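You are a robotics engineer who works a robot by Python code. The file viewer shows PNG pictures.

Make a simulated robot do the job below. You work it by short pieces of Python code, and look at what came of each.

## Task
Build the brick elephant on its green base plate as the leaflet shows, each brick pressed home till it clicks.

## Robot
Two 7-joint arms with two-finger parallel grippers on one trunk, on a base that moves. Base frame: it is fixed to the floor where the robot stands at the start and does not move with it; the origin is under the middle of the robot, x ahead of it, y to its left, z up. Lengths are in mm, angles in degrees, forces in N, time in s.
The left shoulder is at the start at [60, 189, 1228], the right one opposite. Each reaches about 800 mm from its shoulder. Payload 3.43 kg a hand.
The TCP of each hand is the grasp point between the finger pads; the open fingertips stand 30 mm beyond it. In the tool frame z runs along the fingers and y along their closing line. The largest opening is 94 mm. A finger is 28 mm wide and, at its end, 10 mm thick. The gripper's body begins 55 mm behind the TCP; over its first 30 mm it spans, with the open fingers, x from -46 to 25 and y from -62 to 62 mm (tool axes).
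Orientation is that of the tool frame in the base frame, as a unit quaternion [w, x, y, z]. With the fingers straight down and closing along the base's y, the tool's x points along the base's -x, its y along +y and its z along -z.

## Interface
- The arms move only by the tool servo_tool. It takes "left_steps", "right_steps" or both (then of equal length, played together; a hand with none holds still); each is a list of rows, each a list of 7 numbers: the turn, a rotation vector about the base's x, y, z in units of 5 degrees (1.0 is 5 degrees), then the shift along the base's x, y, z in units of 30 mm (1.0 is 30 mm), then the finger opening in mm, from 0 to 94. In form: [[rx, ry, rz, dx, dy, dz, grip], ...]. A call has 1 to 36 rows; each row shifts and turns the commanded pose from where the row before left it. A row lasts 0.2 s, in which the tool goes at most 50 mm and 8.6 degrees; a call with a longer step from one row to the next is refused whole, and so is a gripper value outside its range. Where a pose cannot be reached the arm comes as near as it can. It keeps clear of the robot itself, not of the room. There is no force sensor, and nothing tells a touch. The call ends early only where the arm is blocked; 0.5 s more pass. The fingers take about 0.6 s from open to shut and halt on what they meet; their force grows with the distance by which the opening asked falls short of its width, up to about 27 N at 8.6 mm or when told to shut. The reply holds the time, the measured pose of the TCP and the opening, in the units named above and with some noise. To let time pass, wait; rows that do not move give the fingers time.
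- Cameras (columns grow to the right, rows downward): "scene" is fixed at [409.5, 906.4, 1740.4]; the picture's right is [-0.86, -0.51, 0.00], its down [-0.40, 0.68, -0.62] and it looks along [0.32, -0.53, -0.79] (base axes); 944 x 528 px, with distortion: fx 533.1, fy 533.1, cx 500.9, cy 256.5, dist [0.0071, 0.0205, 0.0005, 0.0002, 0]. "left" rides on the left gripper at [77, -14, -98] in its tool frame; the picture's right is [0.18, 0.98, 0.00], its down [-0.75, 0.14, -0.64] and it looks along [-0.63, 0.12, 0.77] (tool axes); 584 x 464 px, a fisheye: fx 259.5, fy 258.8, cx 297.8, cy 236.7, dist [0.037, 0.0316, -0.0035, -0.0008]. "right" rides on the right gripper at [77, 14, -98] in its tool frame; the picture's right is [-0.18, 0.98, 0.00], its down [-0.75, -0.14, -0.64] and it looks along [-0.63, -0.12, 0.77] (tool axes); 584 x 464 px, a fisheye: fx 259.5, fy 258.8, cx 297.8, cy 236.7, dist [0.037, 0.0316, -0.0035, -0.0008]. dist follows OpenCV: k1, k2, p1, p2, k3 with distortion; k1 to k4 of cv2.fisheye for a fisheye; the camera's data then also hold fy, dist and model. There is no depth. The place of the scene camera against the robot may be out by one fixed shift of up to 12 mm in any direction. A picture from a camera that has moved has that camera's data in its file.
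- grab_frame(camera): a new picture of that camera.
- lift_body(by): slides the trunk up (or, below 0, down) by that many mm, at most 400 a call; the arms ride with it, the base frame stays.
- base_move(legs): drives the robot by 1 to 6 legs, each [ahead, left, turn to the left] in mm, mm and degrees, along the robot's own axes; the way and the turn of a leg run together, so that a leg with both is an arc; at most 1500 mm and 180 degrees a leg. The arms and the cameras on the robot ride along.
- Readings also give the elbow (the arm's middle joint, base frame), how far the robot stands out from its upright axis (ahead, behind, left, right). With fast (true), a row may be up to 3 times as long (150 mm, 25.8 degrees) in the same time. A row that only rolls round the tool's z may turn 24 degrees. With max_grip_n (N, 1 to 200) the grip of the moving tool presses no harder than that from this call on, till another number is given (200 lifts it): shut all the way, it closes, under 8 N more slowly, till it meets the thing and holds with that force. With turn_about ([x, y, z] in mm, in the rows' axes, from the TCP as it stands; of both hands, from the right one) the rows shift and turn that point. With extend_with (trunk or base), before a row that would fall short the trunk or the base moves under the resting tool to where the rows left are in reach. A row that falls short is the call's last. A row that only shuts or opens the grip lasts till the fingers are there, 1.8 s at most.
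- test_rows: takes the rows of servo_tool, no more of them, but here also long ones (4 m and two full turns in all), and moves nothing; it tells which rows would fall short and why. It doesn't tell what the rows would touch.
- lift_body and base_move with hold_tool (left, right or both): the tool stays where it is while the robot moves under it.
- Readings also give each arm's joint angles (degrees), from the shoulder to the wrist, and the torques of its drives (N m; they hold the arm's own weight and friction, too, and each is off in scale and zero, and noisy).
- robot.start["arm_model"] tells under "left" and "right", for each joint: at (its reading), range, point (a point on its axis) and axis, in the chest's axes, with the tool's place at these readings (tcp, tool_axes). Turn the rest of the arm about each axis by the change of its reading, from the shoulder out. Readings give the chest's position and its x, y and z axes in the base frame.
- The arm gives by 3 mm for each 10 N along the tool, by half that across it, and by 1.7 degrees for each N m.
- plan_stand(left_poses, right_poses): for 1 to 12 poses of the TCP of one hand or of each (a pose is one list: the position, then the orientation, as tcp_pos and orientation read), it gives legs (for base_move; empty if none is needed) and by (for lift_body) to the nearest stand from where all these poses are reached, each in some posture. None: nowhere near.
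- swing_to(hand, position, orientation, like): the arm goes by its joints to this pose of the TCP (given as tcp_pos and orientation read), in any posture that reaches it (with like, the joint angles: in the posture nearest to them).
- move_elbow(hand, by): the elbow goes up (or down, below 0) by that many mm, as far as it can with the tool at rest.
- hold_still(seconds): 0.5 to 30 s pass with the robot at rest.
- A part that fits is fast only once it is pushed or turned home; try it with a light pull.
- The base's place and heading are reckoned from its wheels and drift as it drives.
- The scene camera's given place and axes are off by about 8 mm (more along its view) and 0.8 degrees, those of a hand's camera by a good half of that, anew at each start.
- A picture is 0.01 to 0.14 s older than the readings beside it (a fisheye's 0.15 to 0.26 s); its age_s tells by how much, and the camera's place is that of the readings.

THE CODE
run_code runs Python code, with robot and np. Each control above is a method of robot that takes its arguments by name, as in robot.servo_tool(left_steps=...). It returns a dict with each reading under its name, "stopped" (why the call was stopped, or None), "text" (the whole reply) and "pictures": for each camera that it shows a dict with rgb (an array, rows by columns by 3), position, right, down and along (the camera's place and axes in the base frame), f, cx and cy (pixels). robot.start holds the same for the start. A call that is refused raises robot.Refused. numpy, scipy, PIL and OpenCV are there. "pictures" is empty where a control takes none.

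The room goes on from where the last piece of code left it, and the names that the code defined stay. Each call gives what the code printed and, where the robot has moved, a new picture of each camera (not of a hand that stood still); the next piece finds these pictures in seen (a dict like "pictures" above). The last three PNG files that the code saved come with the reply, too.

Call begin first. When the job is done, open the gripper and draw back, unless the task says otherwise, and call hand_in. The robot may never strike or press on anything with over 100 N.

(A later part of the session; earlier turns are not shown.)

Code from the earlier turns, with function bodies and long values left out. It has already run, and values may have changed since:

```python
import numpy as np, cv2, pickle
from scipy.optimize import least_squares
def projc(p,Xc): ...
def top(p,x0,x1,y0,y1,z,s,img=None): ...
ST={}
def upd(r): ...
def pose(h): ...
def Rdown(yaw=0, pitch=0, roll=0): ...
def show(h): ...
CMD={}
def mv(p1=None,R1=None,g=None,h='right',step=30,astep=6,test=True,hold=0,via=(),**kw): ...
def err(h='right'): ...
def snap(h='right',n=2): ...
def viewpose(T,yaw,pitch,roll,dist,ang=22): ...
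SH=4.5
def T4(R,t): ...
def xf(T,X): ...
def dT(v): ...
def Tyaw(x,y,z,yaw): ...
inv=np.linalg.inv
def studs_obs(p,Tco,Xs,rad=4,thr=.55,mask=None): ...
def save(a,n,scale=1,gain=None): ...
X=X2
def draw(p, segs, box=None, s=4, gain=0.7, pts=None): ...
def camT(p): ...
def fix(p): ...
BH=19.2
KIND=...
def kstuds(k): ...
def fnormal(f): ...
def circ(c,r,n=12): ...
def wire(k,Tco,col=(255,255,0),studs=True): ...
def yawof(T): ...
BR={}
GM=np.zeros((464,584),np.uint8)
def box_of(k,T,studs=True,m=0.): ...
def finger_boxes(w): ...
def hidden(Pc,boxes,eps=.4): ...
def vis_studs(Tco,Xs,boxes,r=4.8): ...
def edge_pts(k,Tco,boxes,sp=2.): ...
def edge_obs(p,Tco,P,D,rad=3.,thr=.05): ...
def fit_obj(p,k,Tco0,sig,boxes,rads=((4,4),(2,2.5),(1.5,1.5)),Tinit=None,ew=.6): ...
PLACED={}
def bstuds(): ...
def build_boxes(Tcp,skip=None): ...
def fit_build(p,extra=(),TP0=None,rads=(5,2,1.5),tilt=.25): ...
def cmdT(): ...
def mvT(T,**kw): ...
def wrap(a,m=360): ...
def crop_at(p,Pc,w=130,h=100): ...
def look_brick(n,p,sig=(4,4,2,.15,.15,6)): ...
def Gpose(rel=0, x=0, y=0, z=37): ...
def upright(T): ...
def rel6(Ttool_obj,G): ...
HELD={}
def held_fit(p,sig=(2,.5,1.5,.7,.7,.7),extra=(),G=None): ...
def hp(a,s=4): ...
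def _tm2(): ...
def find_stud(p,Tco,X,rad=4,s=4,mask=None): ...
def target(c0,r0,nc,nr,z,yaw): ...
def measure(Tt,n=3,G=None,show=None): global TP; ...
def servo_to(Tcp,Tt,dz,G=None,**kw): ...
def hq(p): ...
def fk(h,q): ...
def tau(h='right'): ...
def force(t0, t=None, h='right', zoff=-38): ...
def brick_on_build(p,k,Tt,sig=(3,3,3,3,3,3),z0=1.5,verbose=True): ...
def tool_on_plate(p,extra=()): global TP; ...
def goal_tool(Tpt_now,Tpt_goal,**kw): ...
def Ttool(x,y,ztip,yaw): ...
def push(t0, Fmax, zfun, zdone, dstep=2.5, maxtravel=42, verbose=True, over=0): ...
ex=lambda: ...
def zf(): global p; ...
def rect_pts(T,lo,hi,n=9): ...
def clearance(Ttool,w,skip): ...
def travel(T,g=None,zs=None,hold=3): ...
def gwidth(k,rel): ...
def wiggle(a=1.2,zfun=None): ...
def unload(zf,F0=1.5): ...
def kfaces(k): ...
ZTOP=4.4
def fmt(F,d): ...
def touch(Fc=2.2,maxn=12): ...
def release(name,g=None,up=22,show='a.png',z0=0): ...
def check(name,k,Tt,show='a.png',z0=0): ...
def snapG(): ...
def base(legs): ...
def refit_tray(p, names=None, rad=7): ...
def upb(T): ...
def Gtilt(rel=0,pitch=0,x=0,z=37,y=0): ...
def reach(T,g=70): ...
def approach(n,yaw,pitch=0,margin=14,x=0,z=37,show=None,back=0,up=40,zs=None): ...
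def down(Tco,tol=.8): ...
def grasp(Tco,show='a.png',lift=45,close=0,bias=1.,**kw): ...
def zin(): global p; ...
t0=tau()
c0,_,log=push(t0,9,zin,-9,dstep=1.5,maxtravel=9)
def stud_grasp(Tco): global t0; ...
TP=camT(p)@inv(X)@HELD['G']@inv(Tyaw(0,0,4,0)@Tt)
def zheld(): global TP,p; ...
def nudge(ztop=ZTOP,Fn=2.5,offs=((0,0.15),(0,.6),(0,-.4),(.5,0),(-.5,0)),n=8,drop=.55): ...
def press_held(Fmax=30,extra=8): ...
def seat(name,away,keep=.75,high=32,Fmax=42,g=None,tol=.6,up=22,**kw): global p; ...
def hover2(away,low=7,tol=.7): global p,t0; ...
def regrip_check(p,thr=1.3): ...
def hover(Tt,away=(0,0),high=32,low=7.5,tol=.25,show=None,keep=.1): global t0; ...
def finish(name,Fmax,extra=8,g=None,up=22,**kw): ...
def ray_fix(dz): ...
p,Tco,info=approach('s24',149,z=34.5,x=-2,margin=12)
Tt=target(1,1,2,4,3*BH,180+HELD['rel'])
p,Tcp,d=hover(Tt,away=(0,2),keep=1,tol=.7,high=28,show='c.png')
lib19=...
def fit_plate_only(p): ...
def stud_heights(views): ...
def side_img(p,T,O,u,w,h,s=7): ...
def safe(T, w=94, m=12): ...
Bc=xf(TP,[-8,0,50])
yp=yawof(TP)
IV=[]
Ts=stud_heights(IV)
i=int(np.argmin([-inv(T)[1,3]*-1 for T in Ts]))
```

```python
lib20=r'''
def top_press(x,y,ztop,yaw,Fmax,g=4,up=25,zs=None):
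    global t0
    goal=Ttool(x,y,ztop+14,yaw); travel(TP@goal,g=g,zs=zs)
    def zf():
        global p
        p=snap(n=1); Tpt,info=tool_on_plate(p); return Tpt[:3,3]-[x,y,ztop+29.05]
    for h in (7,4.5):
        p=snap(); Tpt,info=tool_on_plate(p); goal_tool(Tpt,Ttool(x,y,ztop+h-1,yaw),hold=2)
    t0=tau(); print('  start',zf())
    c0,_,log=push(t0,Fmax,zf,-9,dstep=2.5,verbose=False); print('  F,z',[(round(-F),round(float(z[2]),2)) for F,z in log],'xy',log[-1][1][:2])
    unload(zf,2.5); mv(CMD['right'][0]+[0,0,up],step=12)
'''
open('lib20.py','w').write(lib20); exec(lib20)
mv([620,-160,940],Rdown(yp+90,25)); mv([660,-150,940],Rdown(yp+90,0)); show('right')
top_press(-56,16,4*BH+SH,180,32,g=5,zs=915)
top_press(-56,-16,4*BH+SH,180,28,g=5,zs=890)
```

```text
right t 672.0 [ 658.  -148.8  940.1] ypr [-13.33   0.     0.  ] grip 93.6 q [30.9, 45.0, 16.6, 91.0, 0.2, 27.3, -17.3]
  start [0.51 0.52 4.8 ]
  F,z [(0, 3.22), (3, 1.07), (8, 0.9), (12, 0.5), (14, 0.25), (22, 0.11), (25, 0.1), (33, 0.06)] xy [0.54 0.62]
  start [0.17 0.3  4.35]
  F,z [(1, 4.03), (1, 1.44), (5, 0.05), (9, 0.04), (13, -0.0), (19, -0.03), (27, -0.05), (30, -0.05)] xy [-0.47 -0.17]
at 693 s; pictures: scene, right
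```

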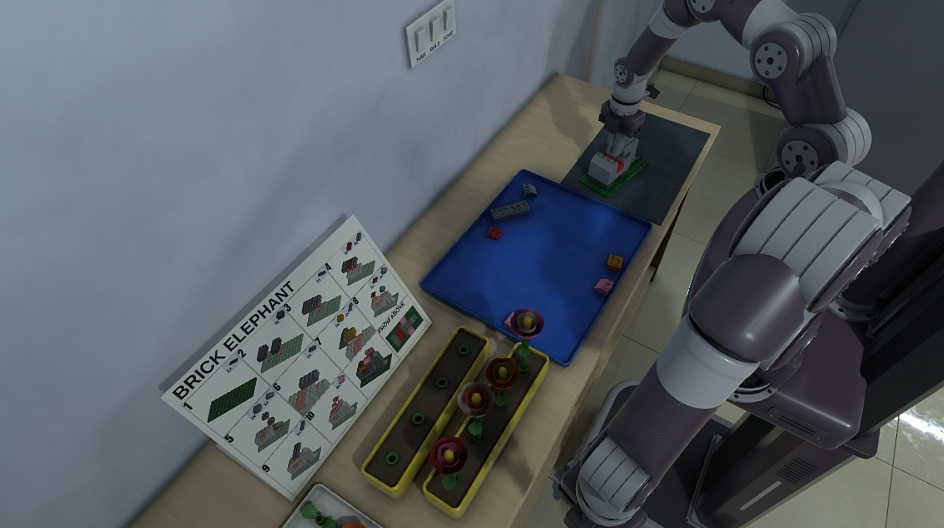

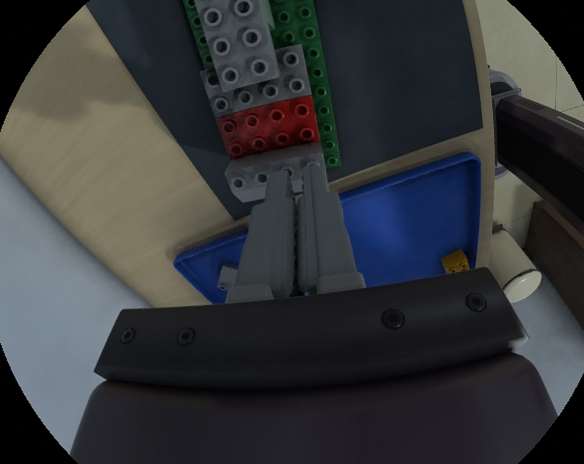

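```python
top_press(-15,16,3*BH+SH,90,28,g=0,zs=905,up=40)
top_press(-15,-16,3*BH+SH,90,28,g=0,zs=895,up=40)
top_press(12,0,4*BH+SH,180,26,g=5,zs=905)
top_press(44,0,4*BH+SH,180,26,g=5,zs=895)
print(TP[:3,3],yawof(TP))
```

```text
start [-0.19 -0.3   4.84]
  F,z [(0, 2.36), (0, 0.96), (5, -0.08), (10, -0.09), (16, -0.11), (22, -0.12), (26, -0.12), (30, -0.13)] xy [-0.34 -1.29]
  start [0.58 0.37 4.94]
  F,z [(0, 1.87), (0, 1.2), (7, -0.17), (10, -0.24), (18, -0.27), (21, -0.26), (25, -0.26), (31, -0.26)] xy [1.45 0.89]
  start [0.72 0.47 3.95]
  F,z [(0, 1.09), (3, 0.03), (9, 0.03), (10, 0.01), (16, -0.07), (22, -0.14), (26, -0.17)] xy [ 0.27 -0.26]
  start [0.66 0.37 5.19]
  F,z [(0, 4.23), (0, 1.19), (3, -0.04), (7, -0.05), (13, -0.06), (19, -0.07), (23, -0.09), (27, -0.13)] xy [ 1.14 -0.12]
[ 675.54 -176.61  769.48] -103.29531291974992
at 737 s; pictures: scene, right
```

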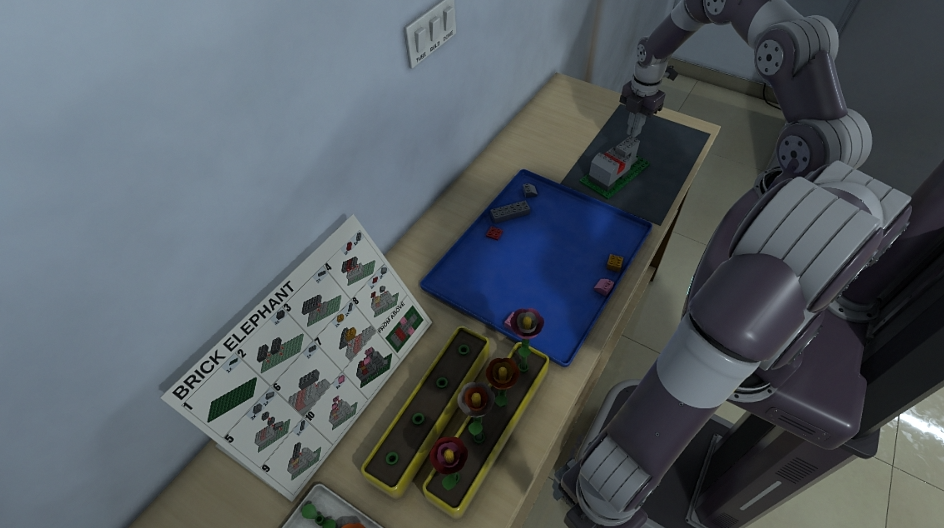

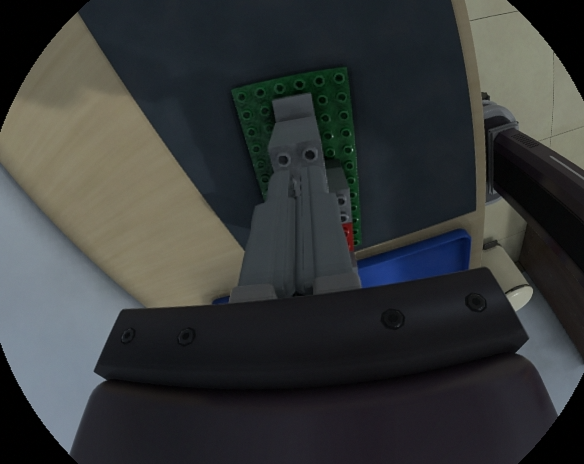

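```python
def unload(zf,F0=1.5):
    sh=np.array([ST['chest position'][0]+60,ST['chest position'][1]-189]); ur=CMD['right'][0][:2]-sh; ur/=np.linalg.norm(ur)
    for i in range(7):
        F=force(t0)
        if np.abs(F).max()<F0: break
        dz=-F[2]*(.4 if F[2]<-8 else .5)
        mv(CMD['right'][0]+np.r_[ur*.15*dz-F[:2]*.15,dz],step=8,hold=1,test=False)
    return force(t0)
ZS=950
travel(T4(Rdown(12),[600,130,900]),g=60); p=snap(); Dd=refit_tray(p)
p,Tco,info=approach('or',12,z=37.5,margin=9,zs=880)
q=fix(p); k,T=BR['or']
def show_fingers(q,Tg,w,z,box,fn,s=7):
    x0,x1,y0,y1=box; im=np.clip(top(q,x0,x1,y0,y1,z,s),0,255); im=(255*(im/255)**.6).astype(np.uint8).copy()
    for sg in(1,-1):
        P=xf(Tg,[[14,sg*w/2,30],[-14,sg*w/2,30],[-14,sg*(w/2+10),30],[14,sg*(w/2+10),30]])
        cv2.polylines(im,[np.round(np.c_[(y1-P[:,1])*s,(x1-P[:,0])*s]).astype(np.int32)],True,(255,255,0),1,cv2.LINE_AA)
    save(im,fn)
show_fingers(q,upb(T)@inv(HELD['G0']),HELD['w'],T[2,3]+8,(505,600,70,240),'a.png')
```

```text
tray shift [-1.16  0.12  2.01 -0.01] 8 0.07853459426391396
or rel 0 tool [548.31 122.16 802.7 ] 12.219620586251931 clear ([(23.4, 'p2'), (229.0, 'l1')], array([528.17,  89.39]), array([568.45, 154.93]))
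  hover [-1.92 -2.32 39.53 -0.01  0.1   0.64] {'ns': 4, 'ne': 75, 'es': 0.21, 'ee': 0.21, 'sd': array([0.19, 0.08, 0.45, 0.15, 0.17, 0.27])}
at 744 s; pictures: scene, right, a.png
```

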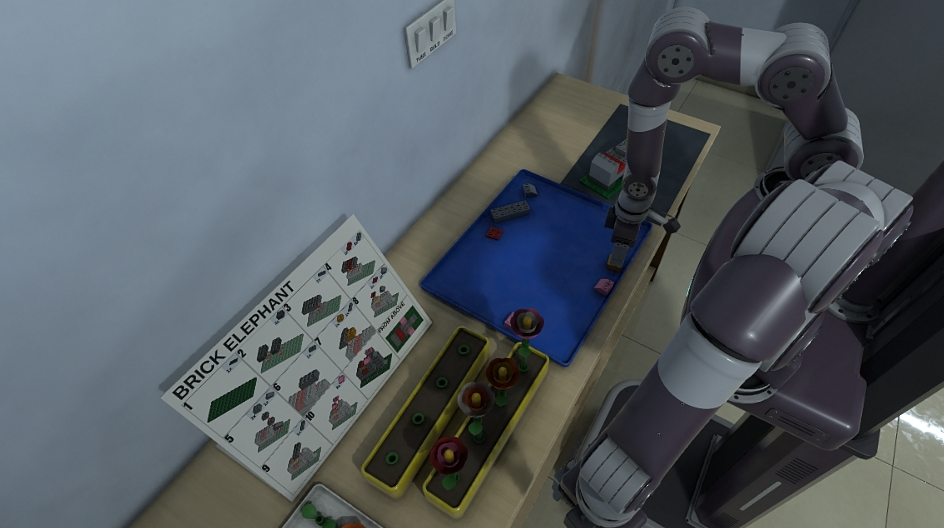

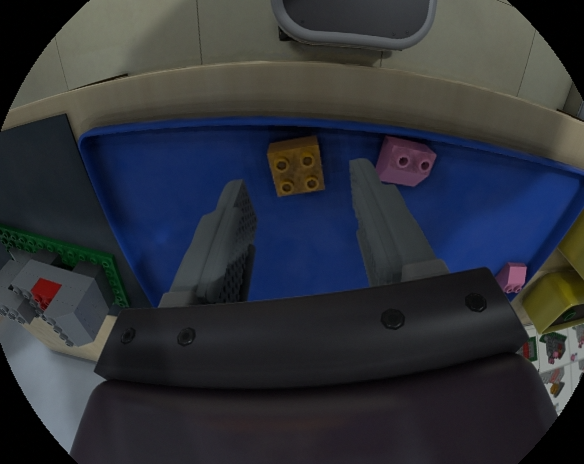

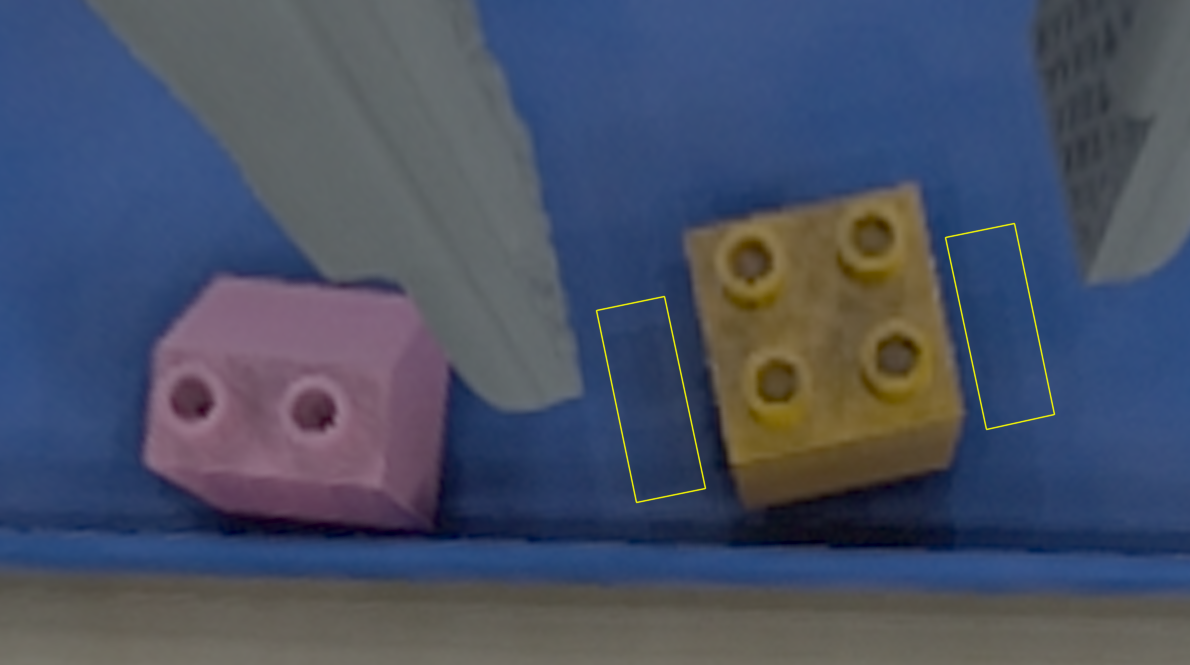

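```python
grasp(Tco,show='b.png')
Tt=target(3,2,2,2,3*BH,180+HELD['rel'])
p,Tcp,d=hover(Tt,away=(2.8,0),keep=.75,tol=.8,high=33,show='c.png')
d=touch(); print('ray fix',ZTOP-d[2])
assert abs(ZTOP-d[2])<2.4
if np.abs(d[:2]).max()>.7: ray_fix(ZTOP-d[2]); ok=nudge()
else: ok=nudge(ztop=d[2])
print(ok)
if ok: print(press_held(Fmax=22,extra=7))
```

```text
down [-0.01 -0.09  0.75 -0.08  0.12  0.09] 4 75 0.25
  held 30.3 [-0.65 -0.08  1.74 -0.32  0.27  0.06] {'ns': 4, 'ne': 47, 'es': 0.41, 'ee': 0.33, 'sd': array([0.18, 0.13, 0.31, 0.31, 0.29, 0.24])}
  brick-target (plate axes) [ 2.01 -2.01 36.34  0.11  0.03  0.6 ] studs 23 0.15 | err [-2.33  0.95 -0.79] grip 30.3
  in hand now [-0.84  0.07  1.34  0.03  0.24  0.08] 4 0.51 0.3
  brick-target (plate axes) [ 3.55 -0.42 27.43 -0.05  0.05 -0.2 ] studs 21 0.15 | err [-2.46  0.74 -0.96] grip 30.3
  brick-target (plate axes) [ 2.29  0.74  7.53  0.02  0.07 -0.18] studs 22 0.22 | err [-2.83  1.09  0.17] grip 30.3
  touch F [ 0.3 -1.1 -7.3] d [ 2.15  0.31  4.95  0.04  0.11 -0.15]
ray fix -0.5533530361891277
   nudge (0, 0.15) F [ 0.3 -1.1 -7.3] d [ 1.81  0.36  4.4   0.04  0.1  -0.15] [0. 0.]
   nudge (0, 0.15) F [-0.6 -1.1 -1.8] d [ 1.32  0.44  4.39 -0.01  0.06 -0.16] [ 0.2 -0.1]
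   nudge (0, 0.15) F [-0.8  0.4 -2. ] d [ 1.41  0.38  4.38 -0.03  0.16 -0.18] [-0.  -0.1]
   nudge (0, 0.15) F [ 0.2  0.9 -2.4] d [ 0.96  0.    4.41 -0.03  0.1  -0.16] [0.4 0.2]
   nudge (0, 0.15) F [ 0.3  0.9 -1.2] d [ 0.31 -0.02  4.11 -0.02  0.1  -0.16] [0.8 0.9]
   nudge (0, 0.15) F [ 0.4  1.6 -1.9] d [ 0.03  0.37  3.62 -0.02 -0.01 -0.11] [0.5 1.2]
drop
   travel 2.0 F [ 0.29 -0.54 -6.38] z [ 0.06  0.36  3.32 -0.01  0.09 -0.04]
   travel 4.0 F [  1.45   1.94 -10.49] z [ 0.02  0.38  2.98  0.04 -0.06 -0.09]
   travel 6.0 F [-0.    1.32 -8.22] z [ 0.04  0.36  2.64  0.19 -0.06 -0.05]
   travel 8.0 F [ -0.07   1.08 -10.9 ] z [ 0.04  0.35  0.33  0.2  -0.05 -0.06]
   travel 2.0 F [ -0.25   2.36 -15.32] z [ 0.04  0.35  0.25  0.17  0.02 -0.05]
   travel 4.0 F [  0.2    2.63 -19.11] z [ 0.04  0.36  0.24  0.19  0.01 -0.06]
  travel in 3.39
  in hand slip [-0.95  0.12  1.32 -0.07 -0.1   0.13] plate [ 674.85 -175.94  768.78] -103.5
True
at 763 s; pictures: scene, right, b.png, c.png
```

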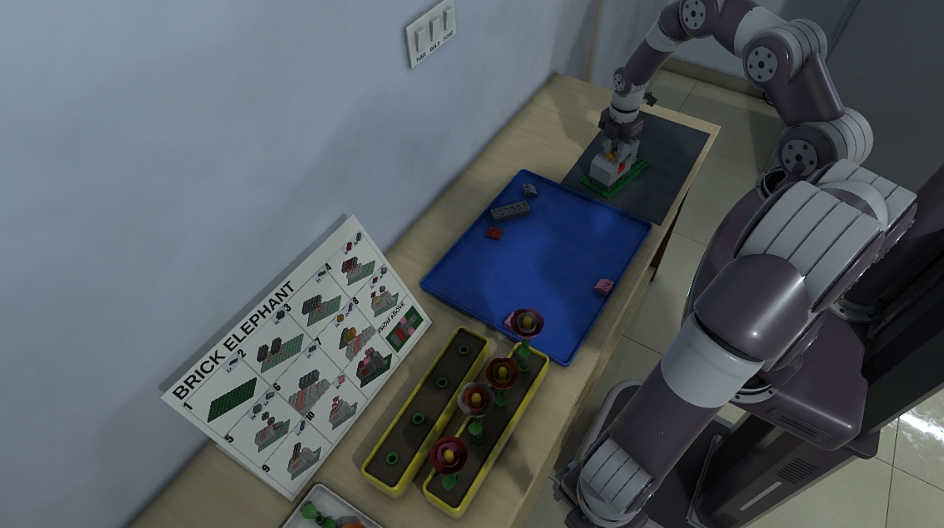

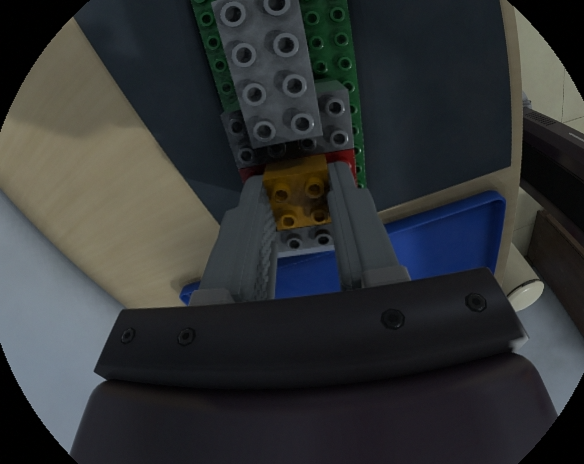

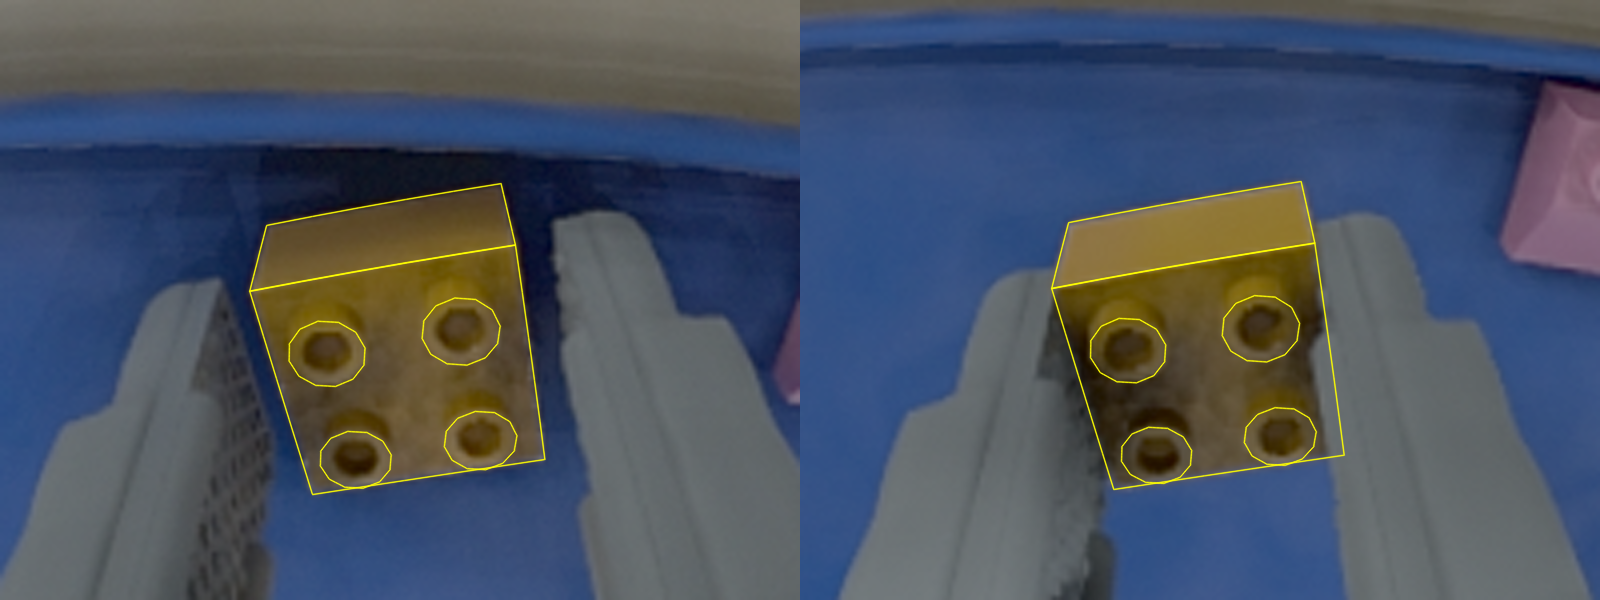

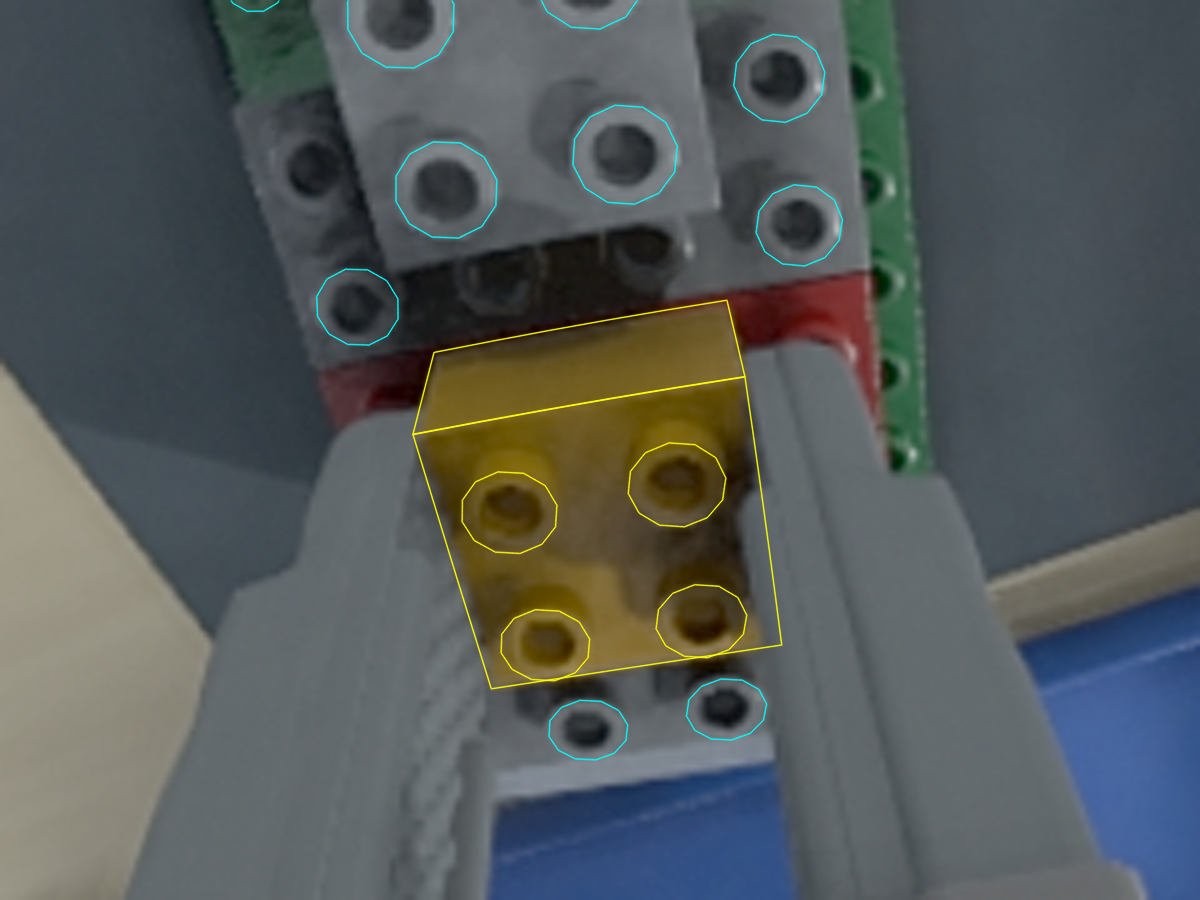

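```python
print(unload(zheld,3.5))
for i in range(14):
    d=zheld(); e=np.array([693.,-185])-TP[:2,3]; F=force(t0)
    if np.linalg.norm(e)<1.5 or np.abs(d[:3]-[0,.3,.25]).max()>.5: break
    mv(CMD['right'][0]+np.r_[e/np.linalg.norm(e)*2.2,np.clip((-F[2]-2)*.25,-.6,.6)],hold=1,test=False)
print(fmt(F,d),TP[:3,3],yawof(TP))
release('orange',g=42)
top_press(-30,0,4*BH+SH,180,24,g=5,zs=895)
```

```text
[0.68 0.01 0.2 ]
F [ 0.5 -1.3 -1.1] d [ 0.05  0.36  0.21  0.05  0.06 -0.04] [ 692.89 -185.18  769.07] -103.13303370346941
  unloaded F [ 0.5 -1.3 -1.1] d [ 0.05  0.36  0.22  0.04  0.06 -0.04]
  on build [-0.08  0.35  0.43  0.64  0.46 -0.17] 22 {'ns': 4, 'ne': 75, 'es': 0.22, 'ee': 0.26, 'sd': array([0.18, 0.17, 0.38, 0.44, 0.4 , 0.28])}
  start [ 0.49 -0.32  4.59]
  F,z [(0, 3.26), (2, 0.15), (6, -0.1), (12, -0.12), (17, -0.18), (21, -0.17), (26, -0.18)] xy [-0.19 -1.02]
at 781 s; pictures: scene, right, a.png
```

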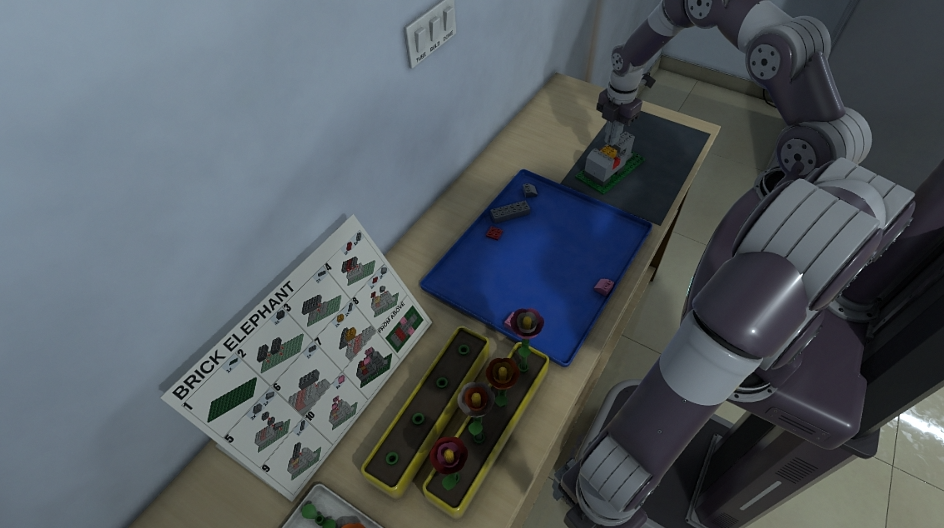

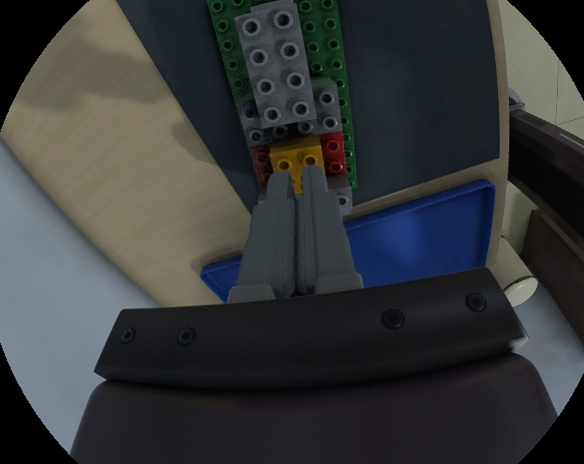

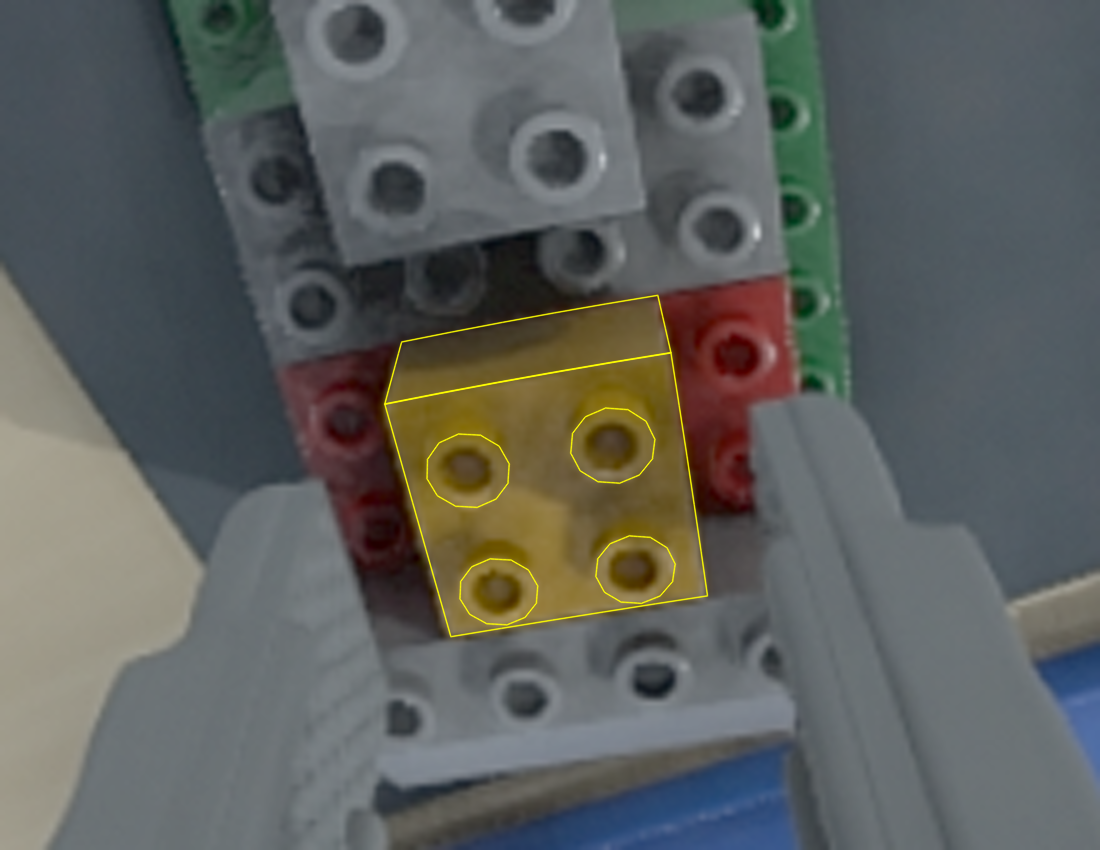

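```python
travel(T4(Rdown(5),[780,120,900]),g=60); pa=snap(); Dd=refit_tray(pa)
for n in ('rp','l1','s22'):
    Tco,info=look_brick(n,pa,sig=(3,3,1,.15,.15,4)); BR[n][1]=camT(pa)@Tco; print(n,BR[n][1][:3,3],yawof(BR[n][1]),info['ee'])
def opt(n,yaw,w,z,x=0,pitches=(0,1.5,3,5)):
    k,T=BR[n]; T=upb(T); rel=round(wrap(yawof(T)-yaw)/90)*90
    for pitch in pitches:
        Tg=T@inv(Gtilt(rel,pitch,x=x,z=z)); print(n,yaw,pitch,[reach(Tyaw(0,0,zz,0)@Tg)[0] for zz in (0,45)],clearance(Tg@dT([0,0,30,0,0,0]),w,n)[0])
opt('rp',7,41,30.5,-3); opt('rp',97,44,30.5,-2,(0,)); opt('l1',-39,94,49,0,(0,)); opt('s22',43,44,35,2); opt('s22',-137,44,35,-2,(0,))
save(draw(pa,sum([wire(k,inv(camT(pa))@T) for k,T in BR.values()],[]),(120,60,480,260),4),'a.png')
```

```text
tray shift [ 1.15 -0.61 -1.09  0.1 ] 11 0.0583636587125803
rp [841.16 183.99 766.51] 5.4841953456024415 0.27
l1 [840.97 107.32 765.9 ] 51.72589173710611 0.22
s22 [834.73  14.45 766.32] -138.77811708748058 0.13
rp 7 0 [True, True] [(2.3, 'l1'), (115.3, 's22')]
rp 7 1.5 [True, True] [(2.3, 'l1'), (115.3, 's22')]
rp 7 3 [True, True] [(2.3, 'l1'), (115.3, 's22')]
rp 7 5 [True, True] [(2.3, 'l1'), (115.3, 's22')]
rp 97 0 [True, True] [(16.6, 'l1'), (129.9, 's22')]
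l1 -39 0 [True, True] [(11.1, 'rp'), (25.6, 's22')]
s22 43 0 [True, True] [(10.9, 'l1'), (117.5, 'rp')]
s22 43 1.5 [True, True] [(10.9, 'l1'), (117.5, 'rp')]
s22 43 3 [True, True] [(10.9, 'l1'), (117.5, 'rp')]
s22 43 5 [True, True] [(11.0, 'l1'), (117.5, 'rp')]
s22 -137 0 [True, True] [(10.9, 'l1'), (117.5, 'rp')]
at 786 s; pictures: scene, right, a.png
```

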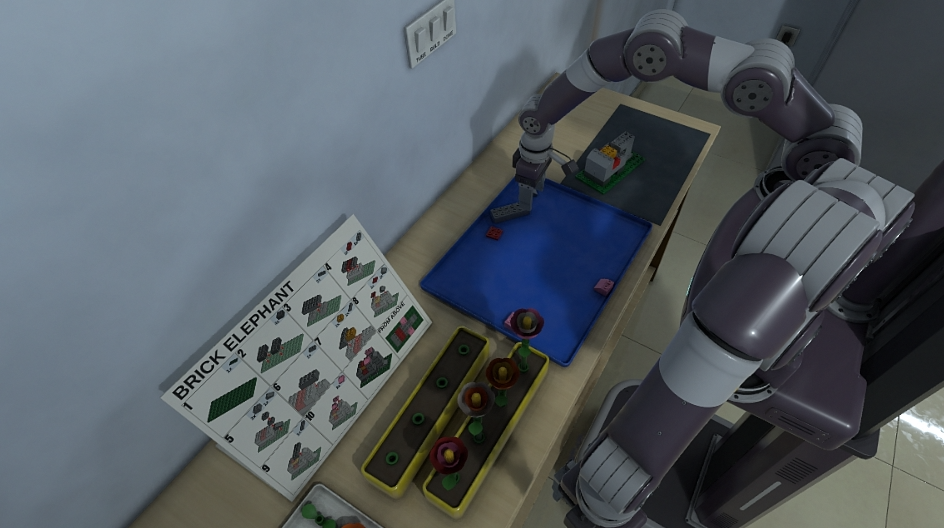

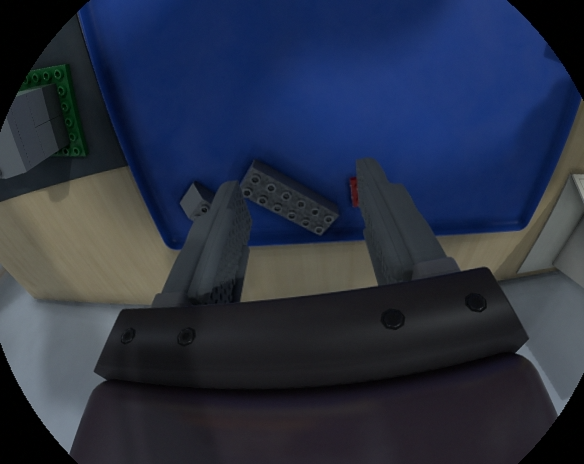

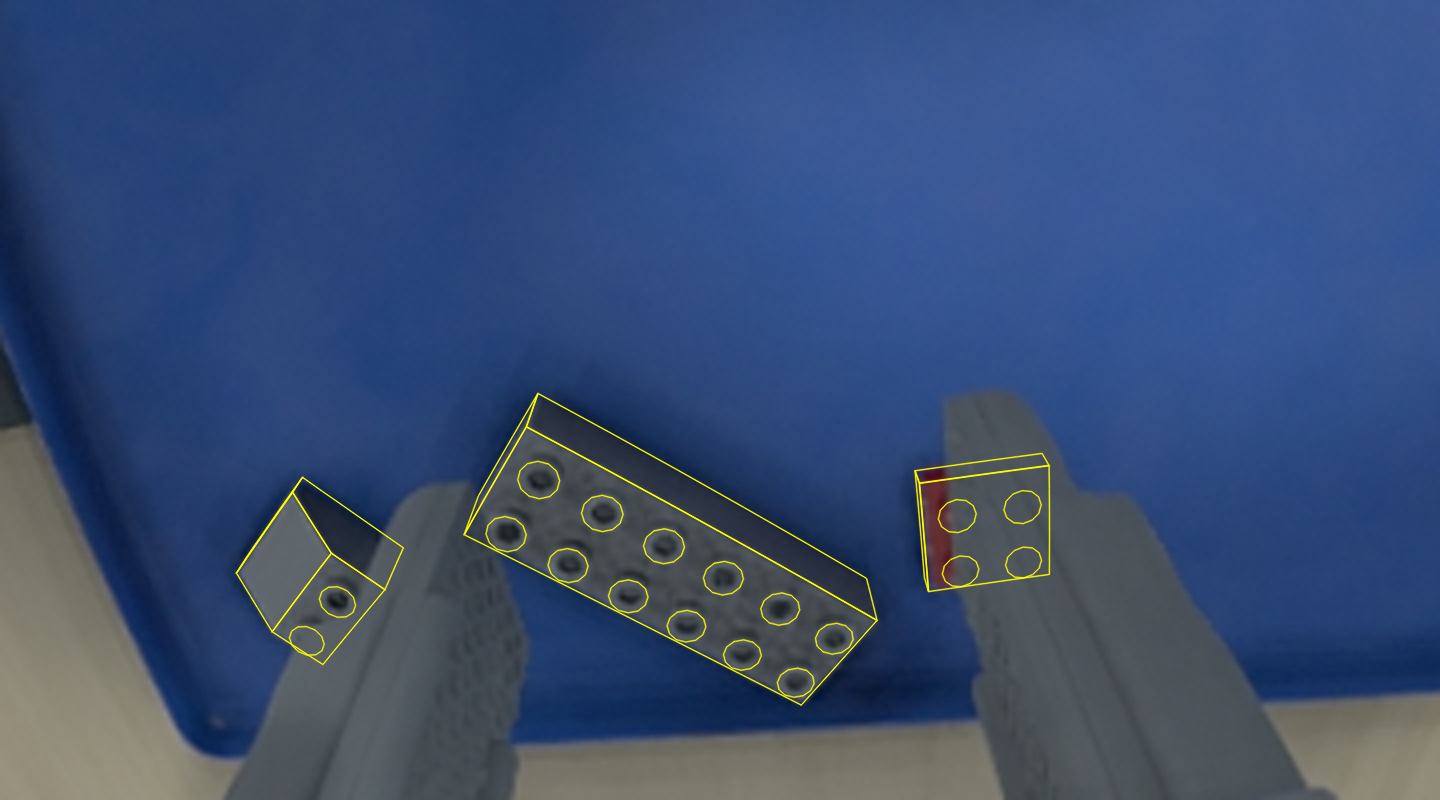

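```python
p,Tco,info=approach('rp',97,z=33,x=-1,margin=12,zs=880)
p,Tco=down(Tco,tol=.9); t0=tau()
c0,_,log=push(t0,3,zin,-9,dstep=1.2,maxtravel=9)
F=force(t0); zc=log[-1][1][2]
mv(CMD['right'][0]+[0,0,-F[2]*.5+1.0],hold=2); d=zin(); print(force(t0),d,'above floor',d[2]-zc)
save(draw(p,wire('P22',inv(X)@HELD['G0']@dT([0,0,0,0,0,0])),(220,120,380,250),6,.6),'a.png')
```

```text
rp rel -90 tool [841.26 183.   799.51] 95.48419534560243 clear ([(17.4, 'l1'), (130.9, 's22')], array([808.06, 166.01]), array([874.45, 199.99]))
  hover [-1.19 -3.04 42.77  0.27  0.16 -1.44] {'ns': 4, 'ne': 63, 'es': 0.41, 'ee': 0.26, 'sd': array([0.1 , 0.24, 0.57, 0.15, 0.17, 0.35])}
Traceback (most recent call last):
  File "code74", line 3, in <module>
    p,Tco=down(Tco,tol=.9); t0=tau()
          ~~~~^^^^^^^^^^^^
RuntimeError: right hand would fall short: row 1 (row 1: joint 6 at its end (1 is at the shoulder); short by 9.0 mm and 0.0 degrees; the last pose is in reach with the trunk moved by -50.0 mm; with extend_with the robot looks for a place from which the rows are in reach)
at 790 s; pictures: scene, right
```

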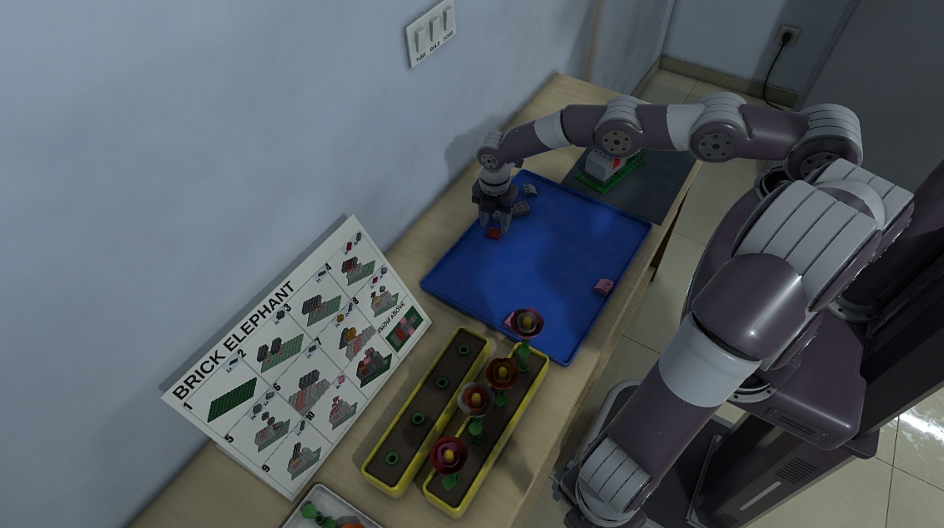

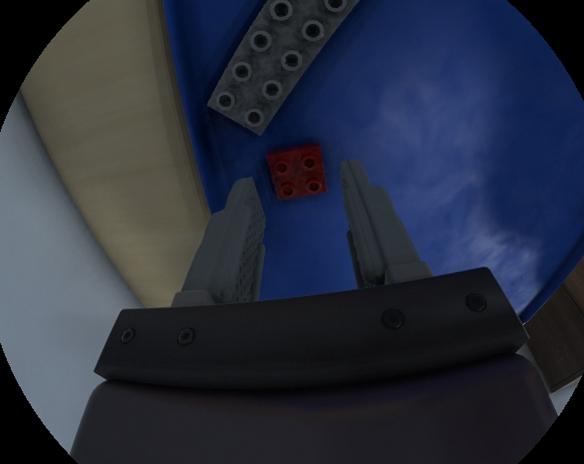

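```python
mv([790,170,900])
def lift(by):
    p0,_=pose('right'); upd(robot.lift_body(by=by)); upd(robot.hold_still(seconds=.5)); p1,_=pose('right')
    CMD['right'][0]=CMD['right'][0]+[0,0,by]; print('lift',p1-p0,ST['chest position'],err())
lift(-35); base([[0,70,0]])
mv([800,170,870],hold=2); p=snap(); Dd=refit_tray(p); TP=Dd@TP
p,Tco,info=approach('rp',97,z=33,x=-1,margin=12,zs=850)
p,Tco=down(Tco,tol=.9); t0=tau()
c0,_,log=push(t0,3,zin,-9,dstep=1.2,maxtravel=9)
F=force(t0); zc=log[-1][1][2]
mv(CMD['right'][0]+[0,0,-F[2]*.5+1.0],hold=2); d=zin(); print(force(t0),d,'above floor',d[2]-zc)
save(draw(p,[],(220,120,380,250),6,.6),'a.png')
```

```text
lift [  1.3  -0.6 -36.8] [233.0, 254.7, 1165.9] (array([-2.5,  0. , -0.9]), array([ 0.25, -0.07,  0.21]))
base [229.5, 320.6, 0.8] [231.4, 324.9, 1166.2] None
tray shift [ 0.75  0.81 -0.51 -0.04] 14 0.09527468886801593
rp rel -90 tool [842.18 185.55 796.62] 96.98212643125483 clear ([(19.9, 'l1'), (132.1, 's22')], array([808.71, 167.77]), array([875.64, 203.34]))
  hover [ 2.81  2.65 38.    0.24  0.13 -0.16] {'ns': 4, 'ne': 64, 'es': 0.22, 'ee': 0.29, 'sd': array([0.06, 0.22, 0.56, 0.15, 0.16, 0.29])}
  down [ 0.03  0.5  -0.55  0.14  0.05  0.18] 4 64 0.24
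   travel 1.2 F [0.1  0.07 0.29] z [-0.07  0.33 -1.18  0.87 -0.09  0.3 ]
   travel 2.4 F [0.23 0.   0.55] z [-0.01  0.23 -2.43  0.85  0.05  0.31]
   travel 3.6 F [ 0.1   0.1  -0.57] z [ 0.01  0.32 -3.5   1.08 -0.12  0.32]
   travel 4.8 F [ 0.33  1.74 -3.97] z [ 0.1   0.4  -4.03  0.66 -0.22  0.26]
[-0.11  0.    0.21] [ 0.11  0.09 -2.05  0.79  0.09  0.31] above floor 1.978610983705508
at 803 s; pictures: scene, right, left, a.png
```

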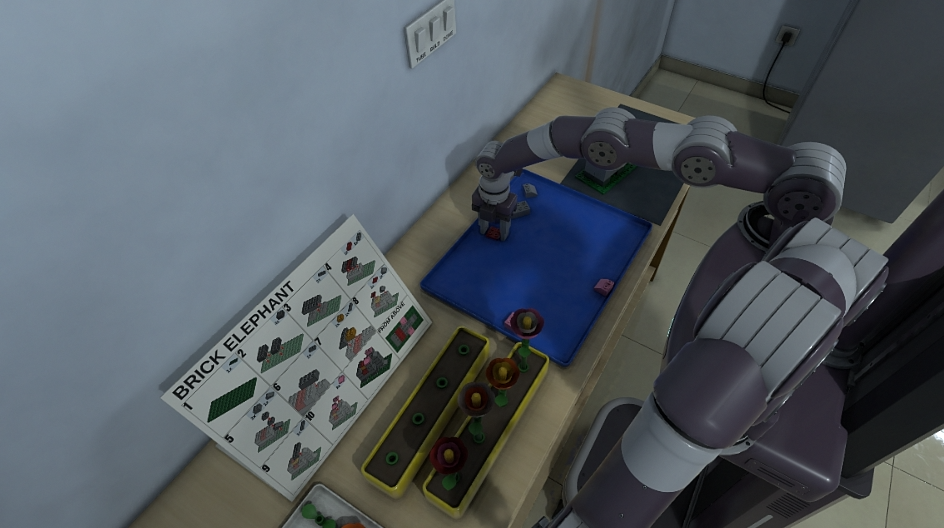

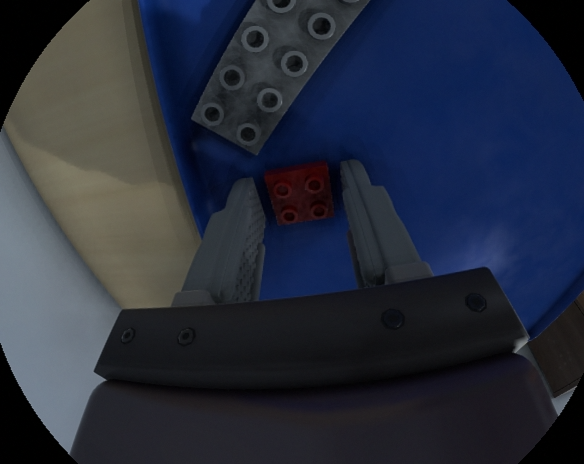

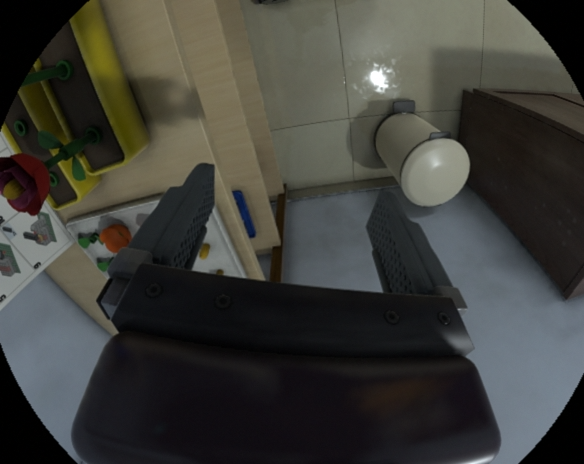

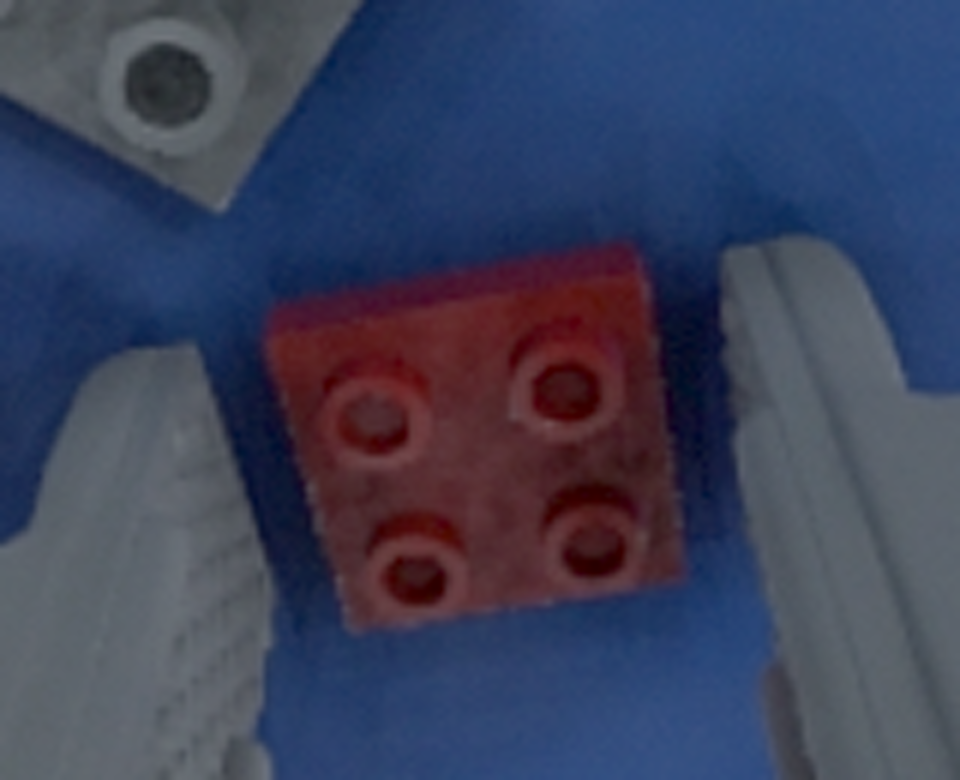

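```python
mv(CMD['right'][0]+[0,0,-1.0],hold=2); d=zin(); print(d,force(t0))
mv(g=0,hold=4); print(ST['right_gripper_width'],force(t0)); mv(CMD['right'][0]+[-5,0,40],step=12,hold=2); p=snap(n=4)
G=HELD['G0'].copy(); G[:3,3]+=[d[0],-.1,d[2]]
Tco,info=held_fit(p,sig=(1,.4,.3,.3,.3,.3),G=G); HELD['G']=X@Tco; print(p['grip'],rel6(HELD['G'],HELD['G0']),info); snapG(); ray_fix(HELD['G'][2,3]-G[2,3]); BR.pop('rp')
save(draw(p,wire('P22',inv(X)@HELD['G']),(220,120,380,250),6,.6),'a.png')
mv([740,170,880]); base([[0,-70,0]]); lift(35)
mv([740,80,910],hold=2); p=snap(); regrip_check(p)
try: Dd=refit_tray(p); TP=Dd@TP
except Exception as e: print(e)
```

```text
[ 0.07 -0.33 -3.81  0.77 -0.02  0.27] [-0.15 -0.01  0.38]
31.0 [-0.07  0.01  0.47]
31.0 [-0.33  0.01 -2.97 -0.    0.22  0.01] {'ns': 4, 'ne': 31, 'es': 0.28, 'ee': 0.32, 'sd': array([0.11, 0.23, 0.39, 0.33, 0.28, 0.23])}
base [225.6, 255.5, 0.3] [231.1, 252.9, 1166.2] None
lift [ 0.7 -0.4 35.2] [230.1, 253.5, 1199.9] (array([ 0.7, -0.4, -1.5]), array([0.24, 0.1 , 0.24]))
  in hand now [-1.63 -0.33  2.72 -0.06 -0.17  0.06] 4 0.29 0.22
tray shift [-0.43 -1.54  1.15 -0.45] 16 0.21590770266585319
at 813 s; pictures: scene, right, left, a.png
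```

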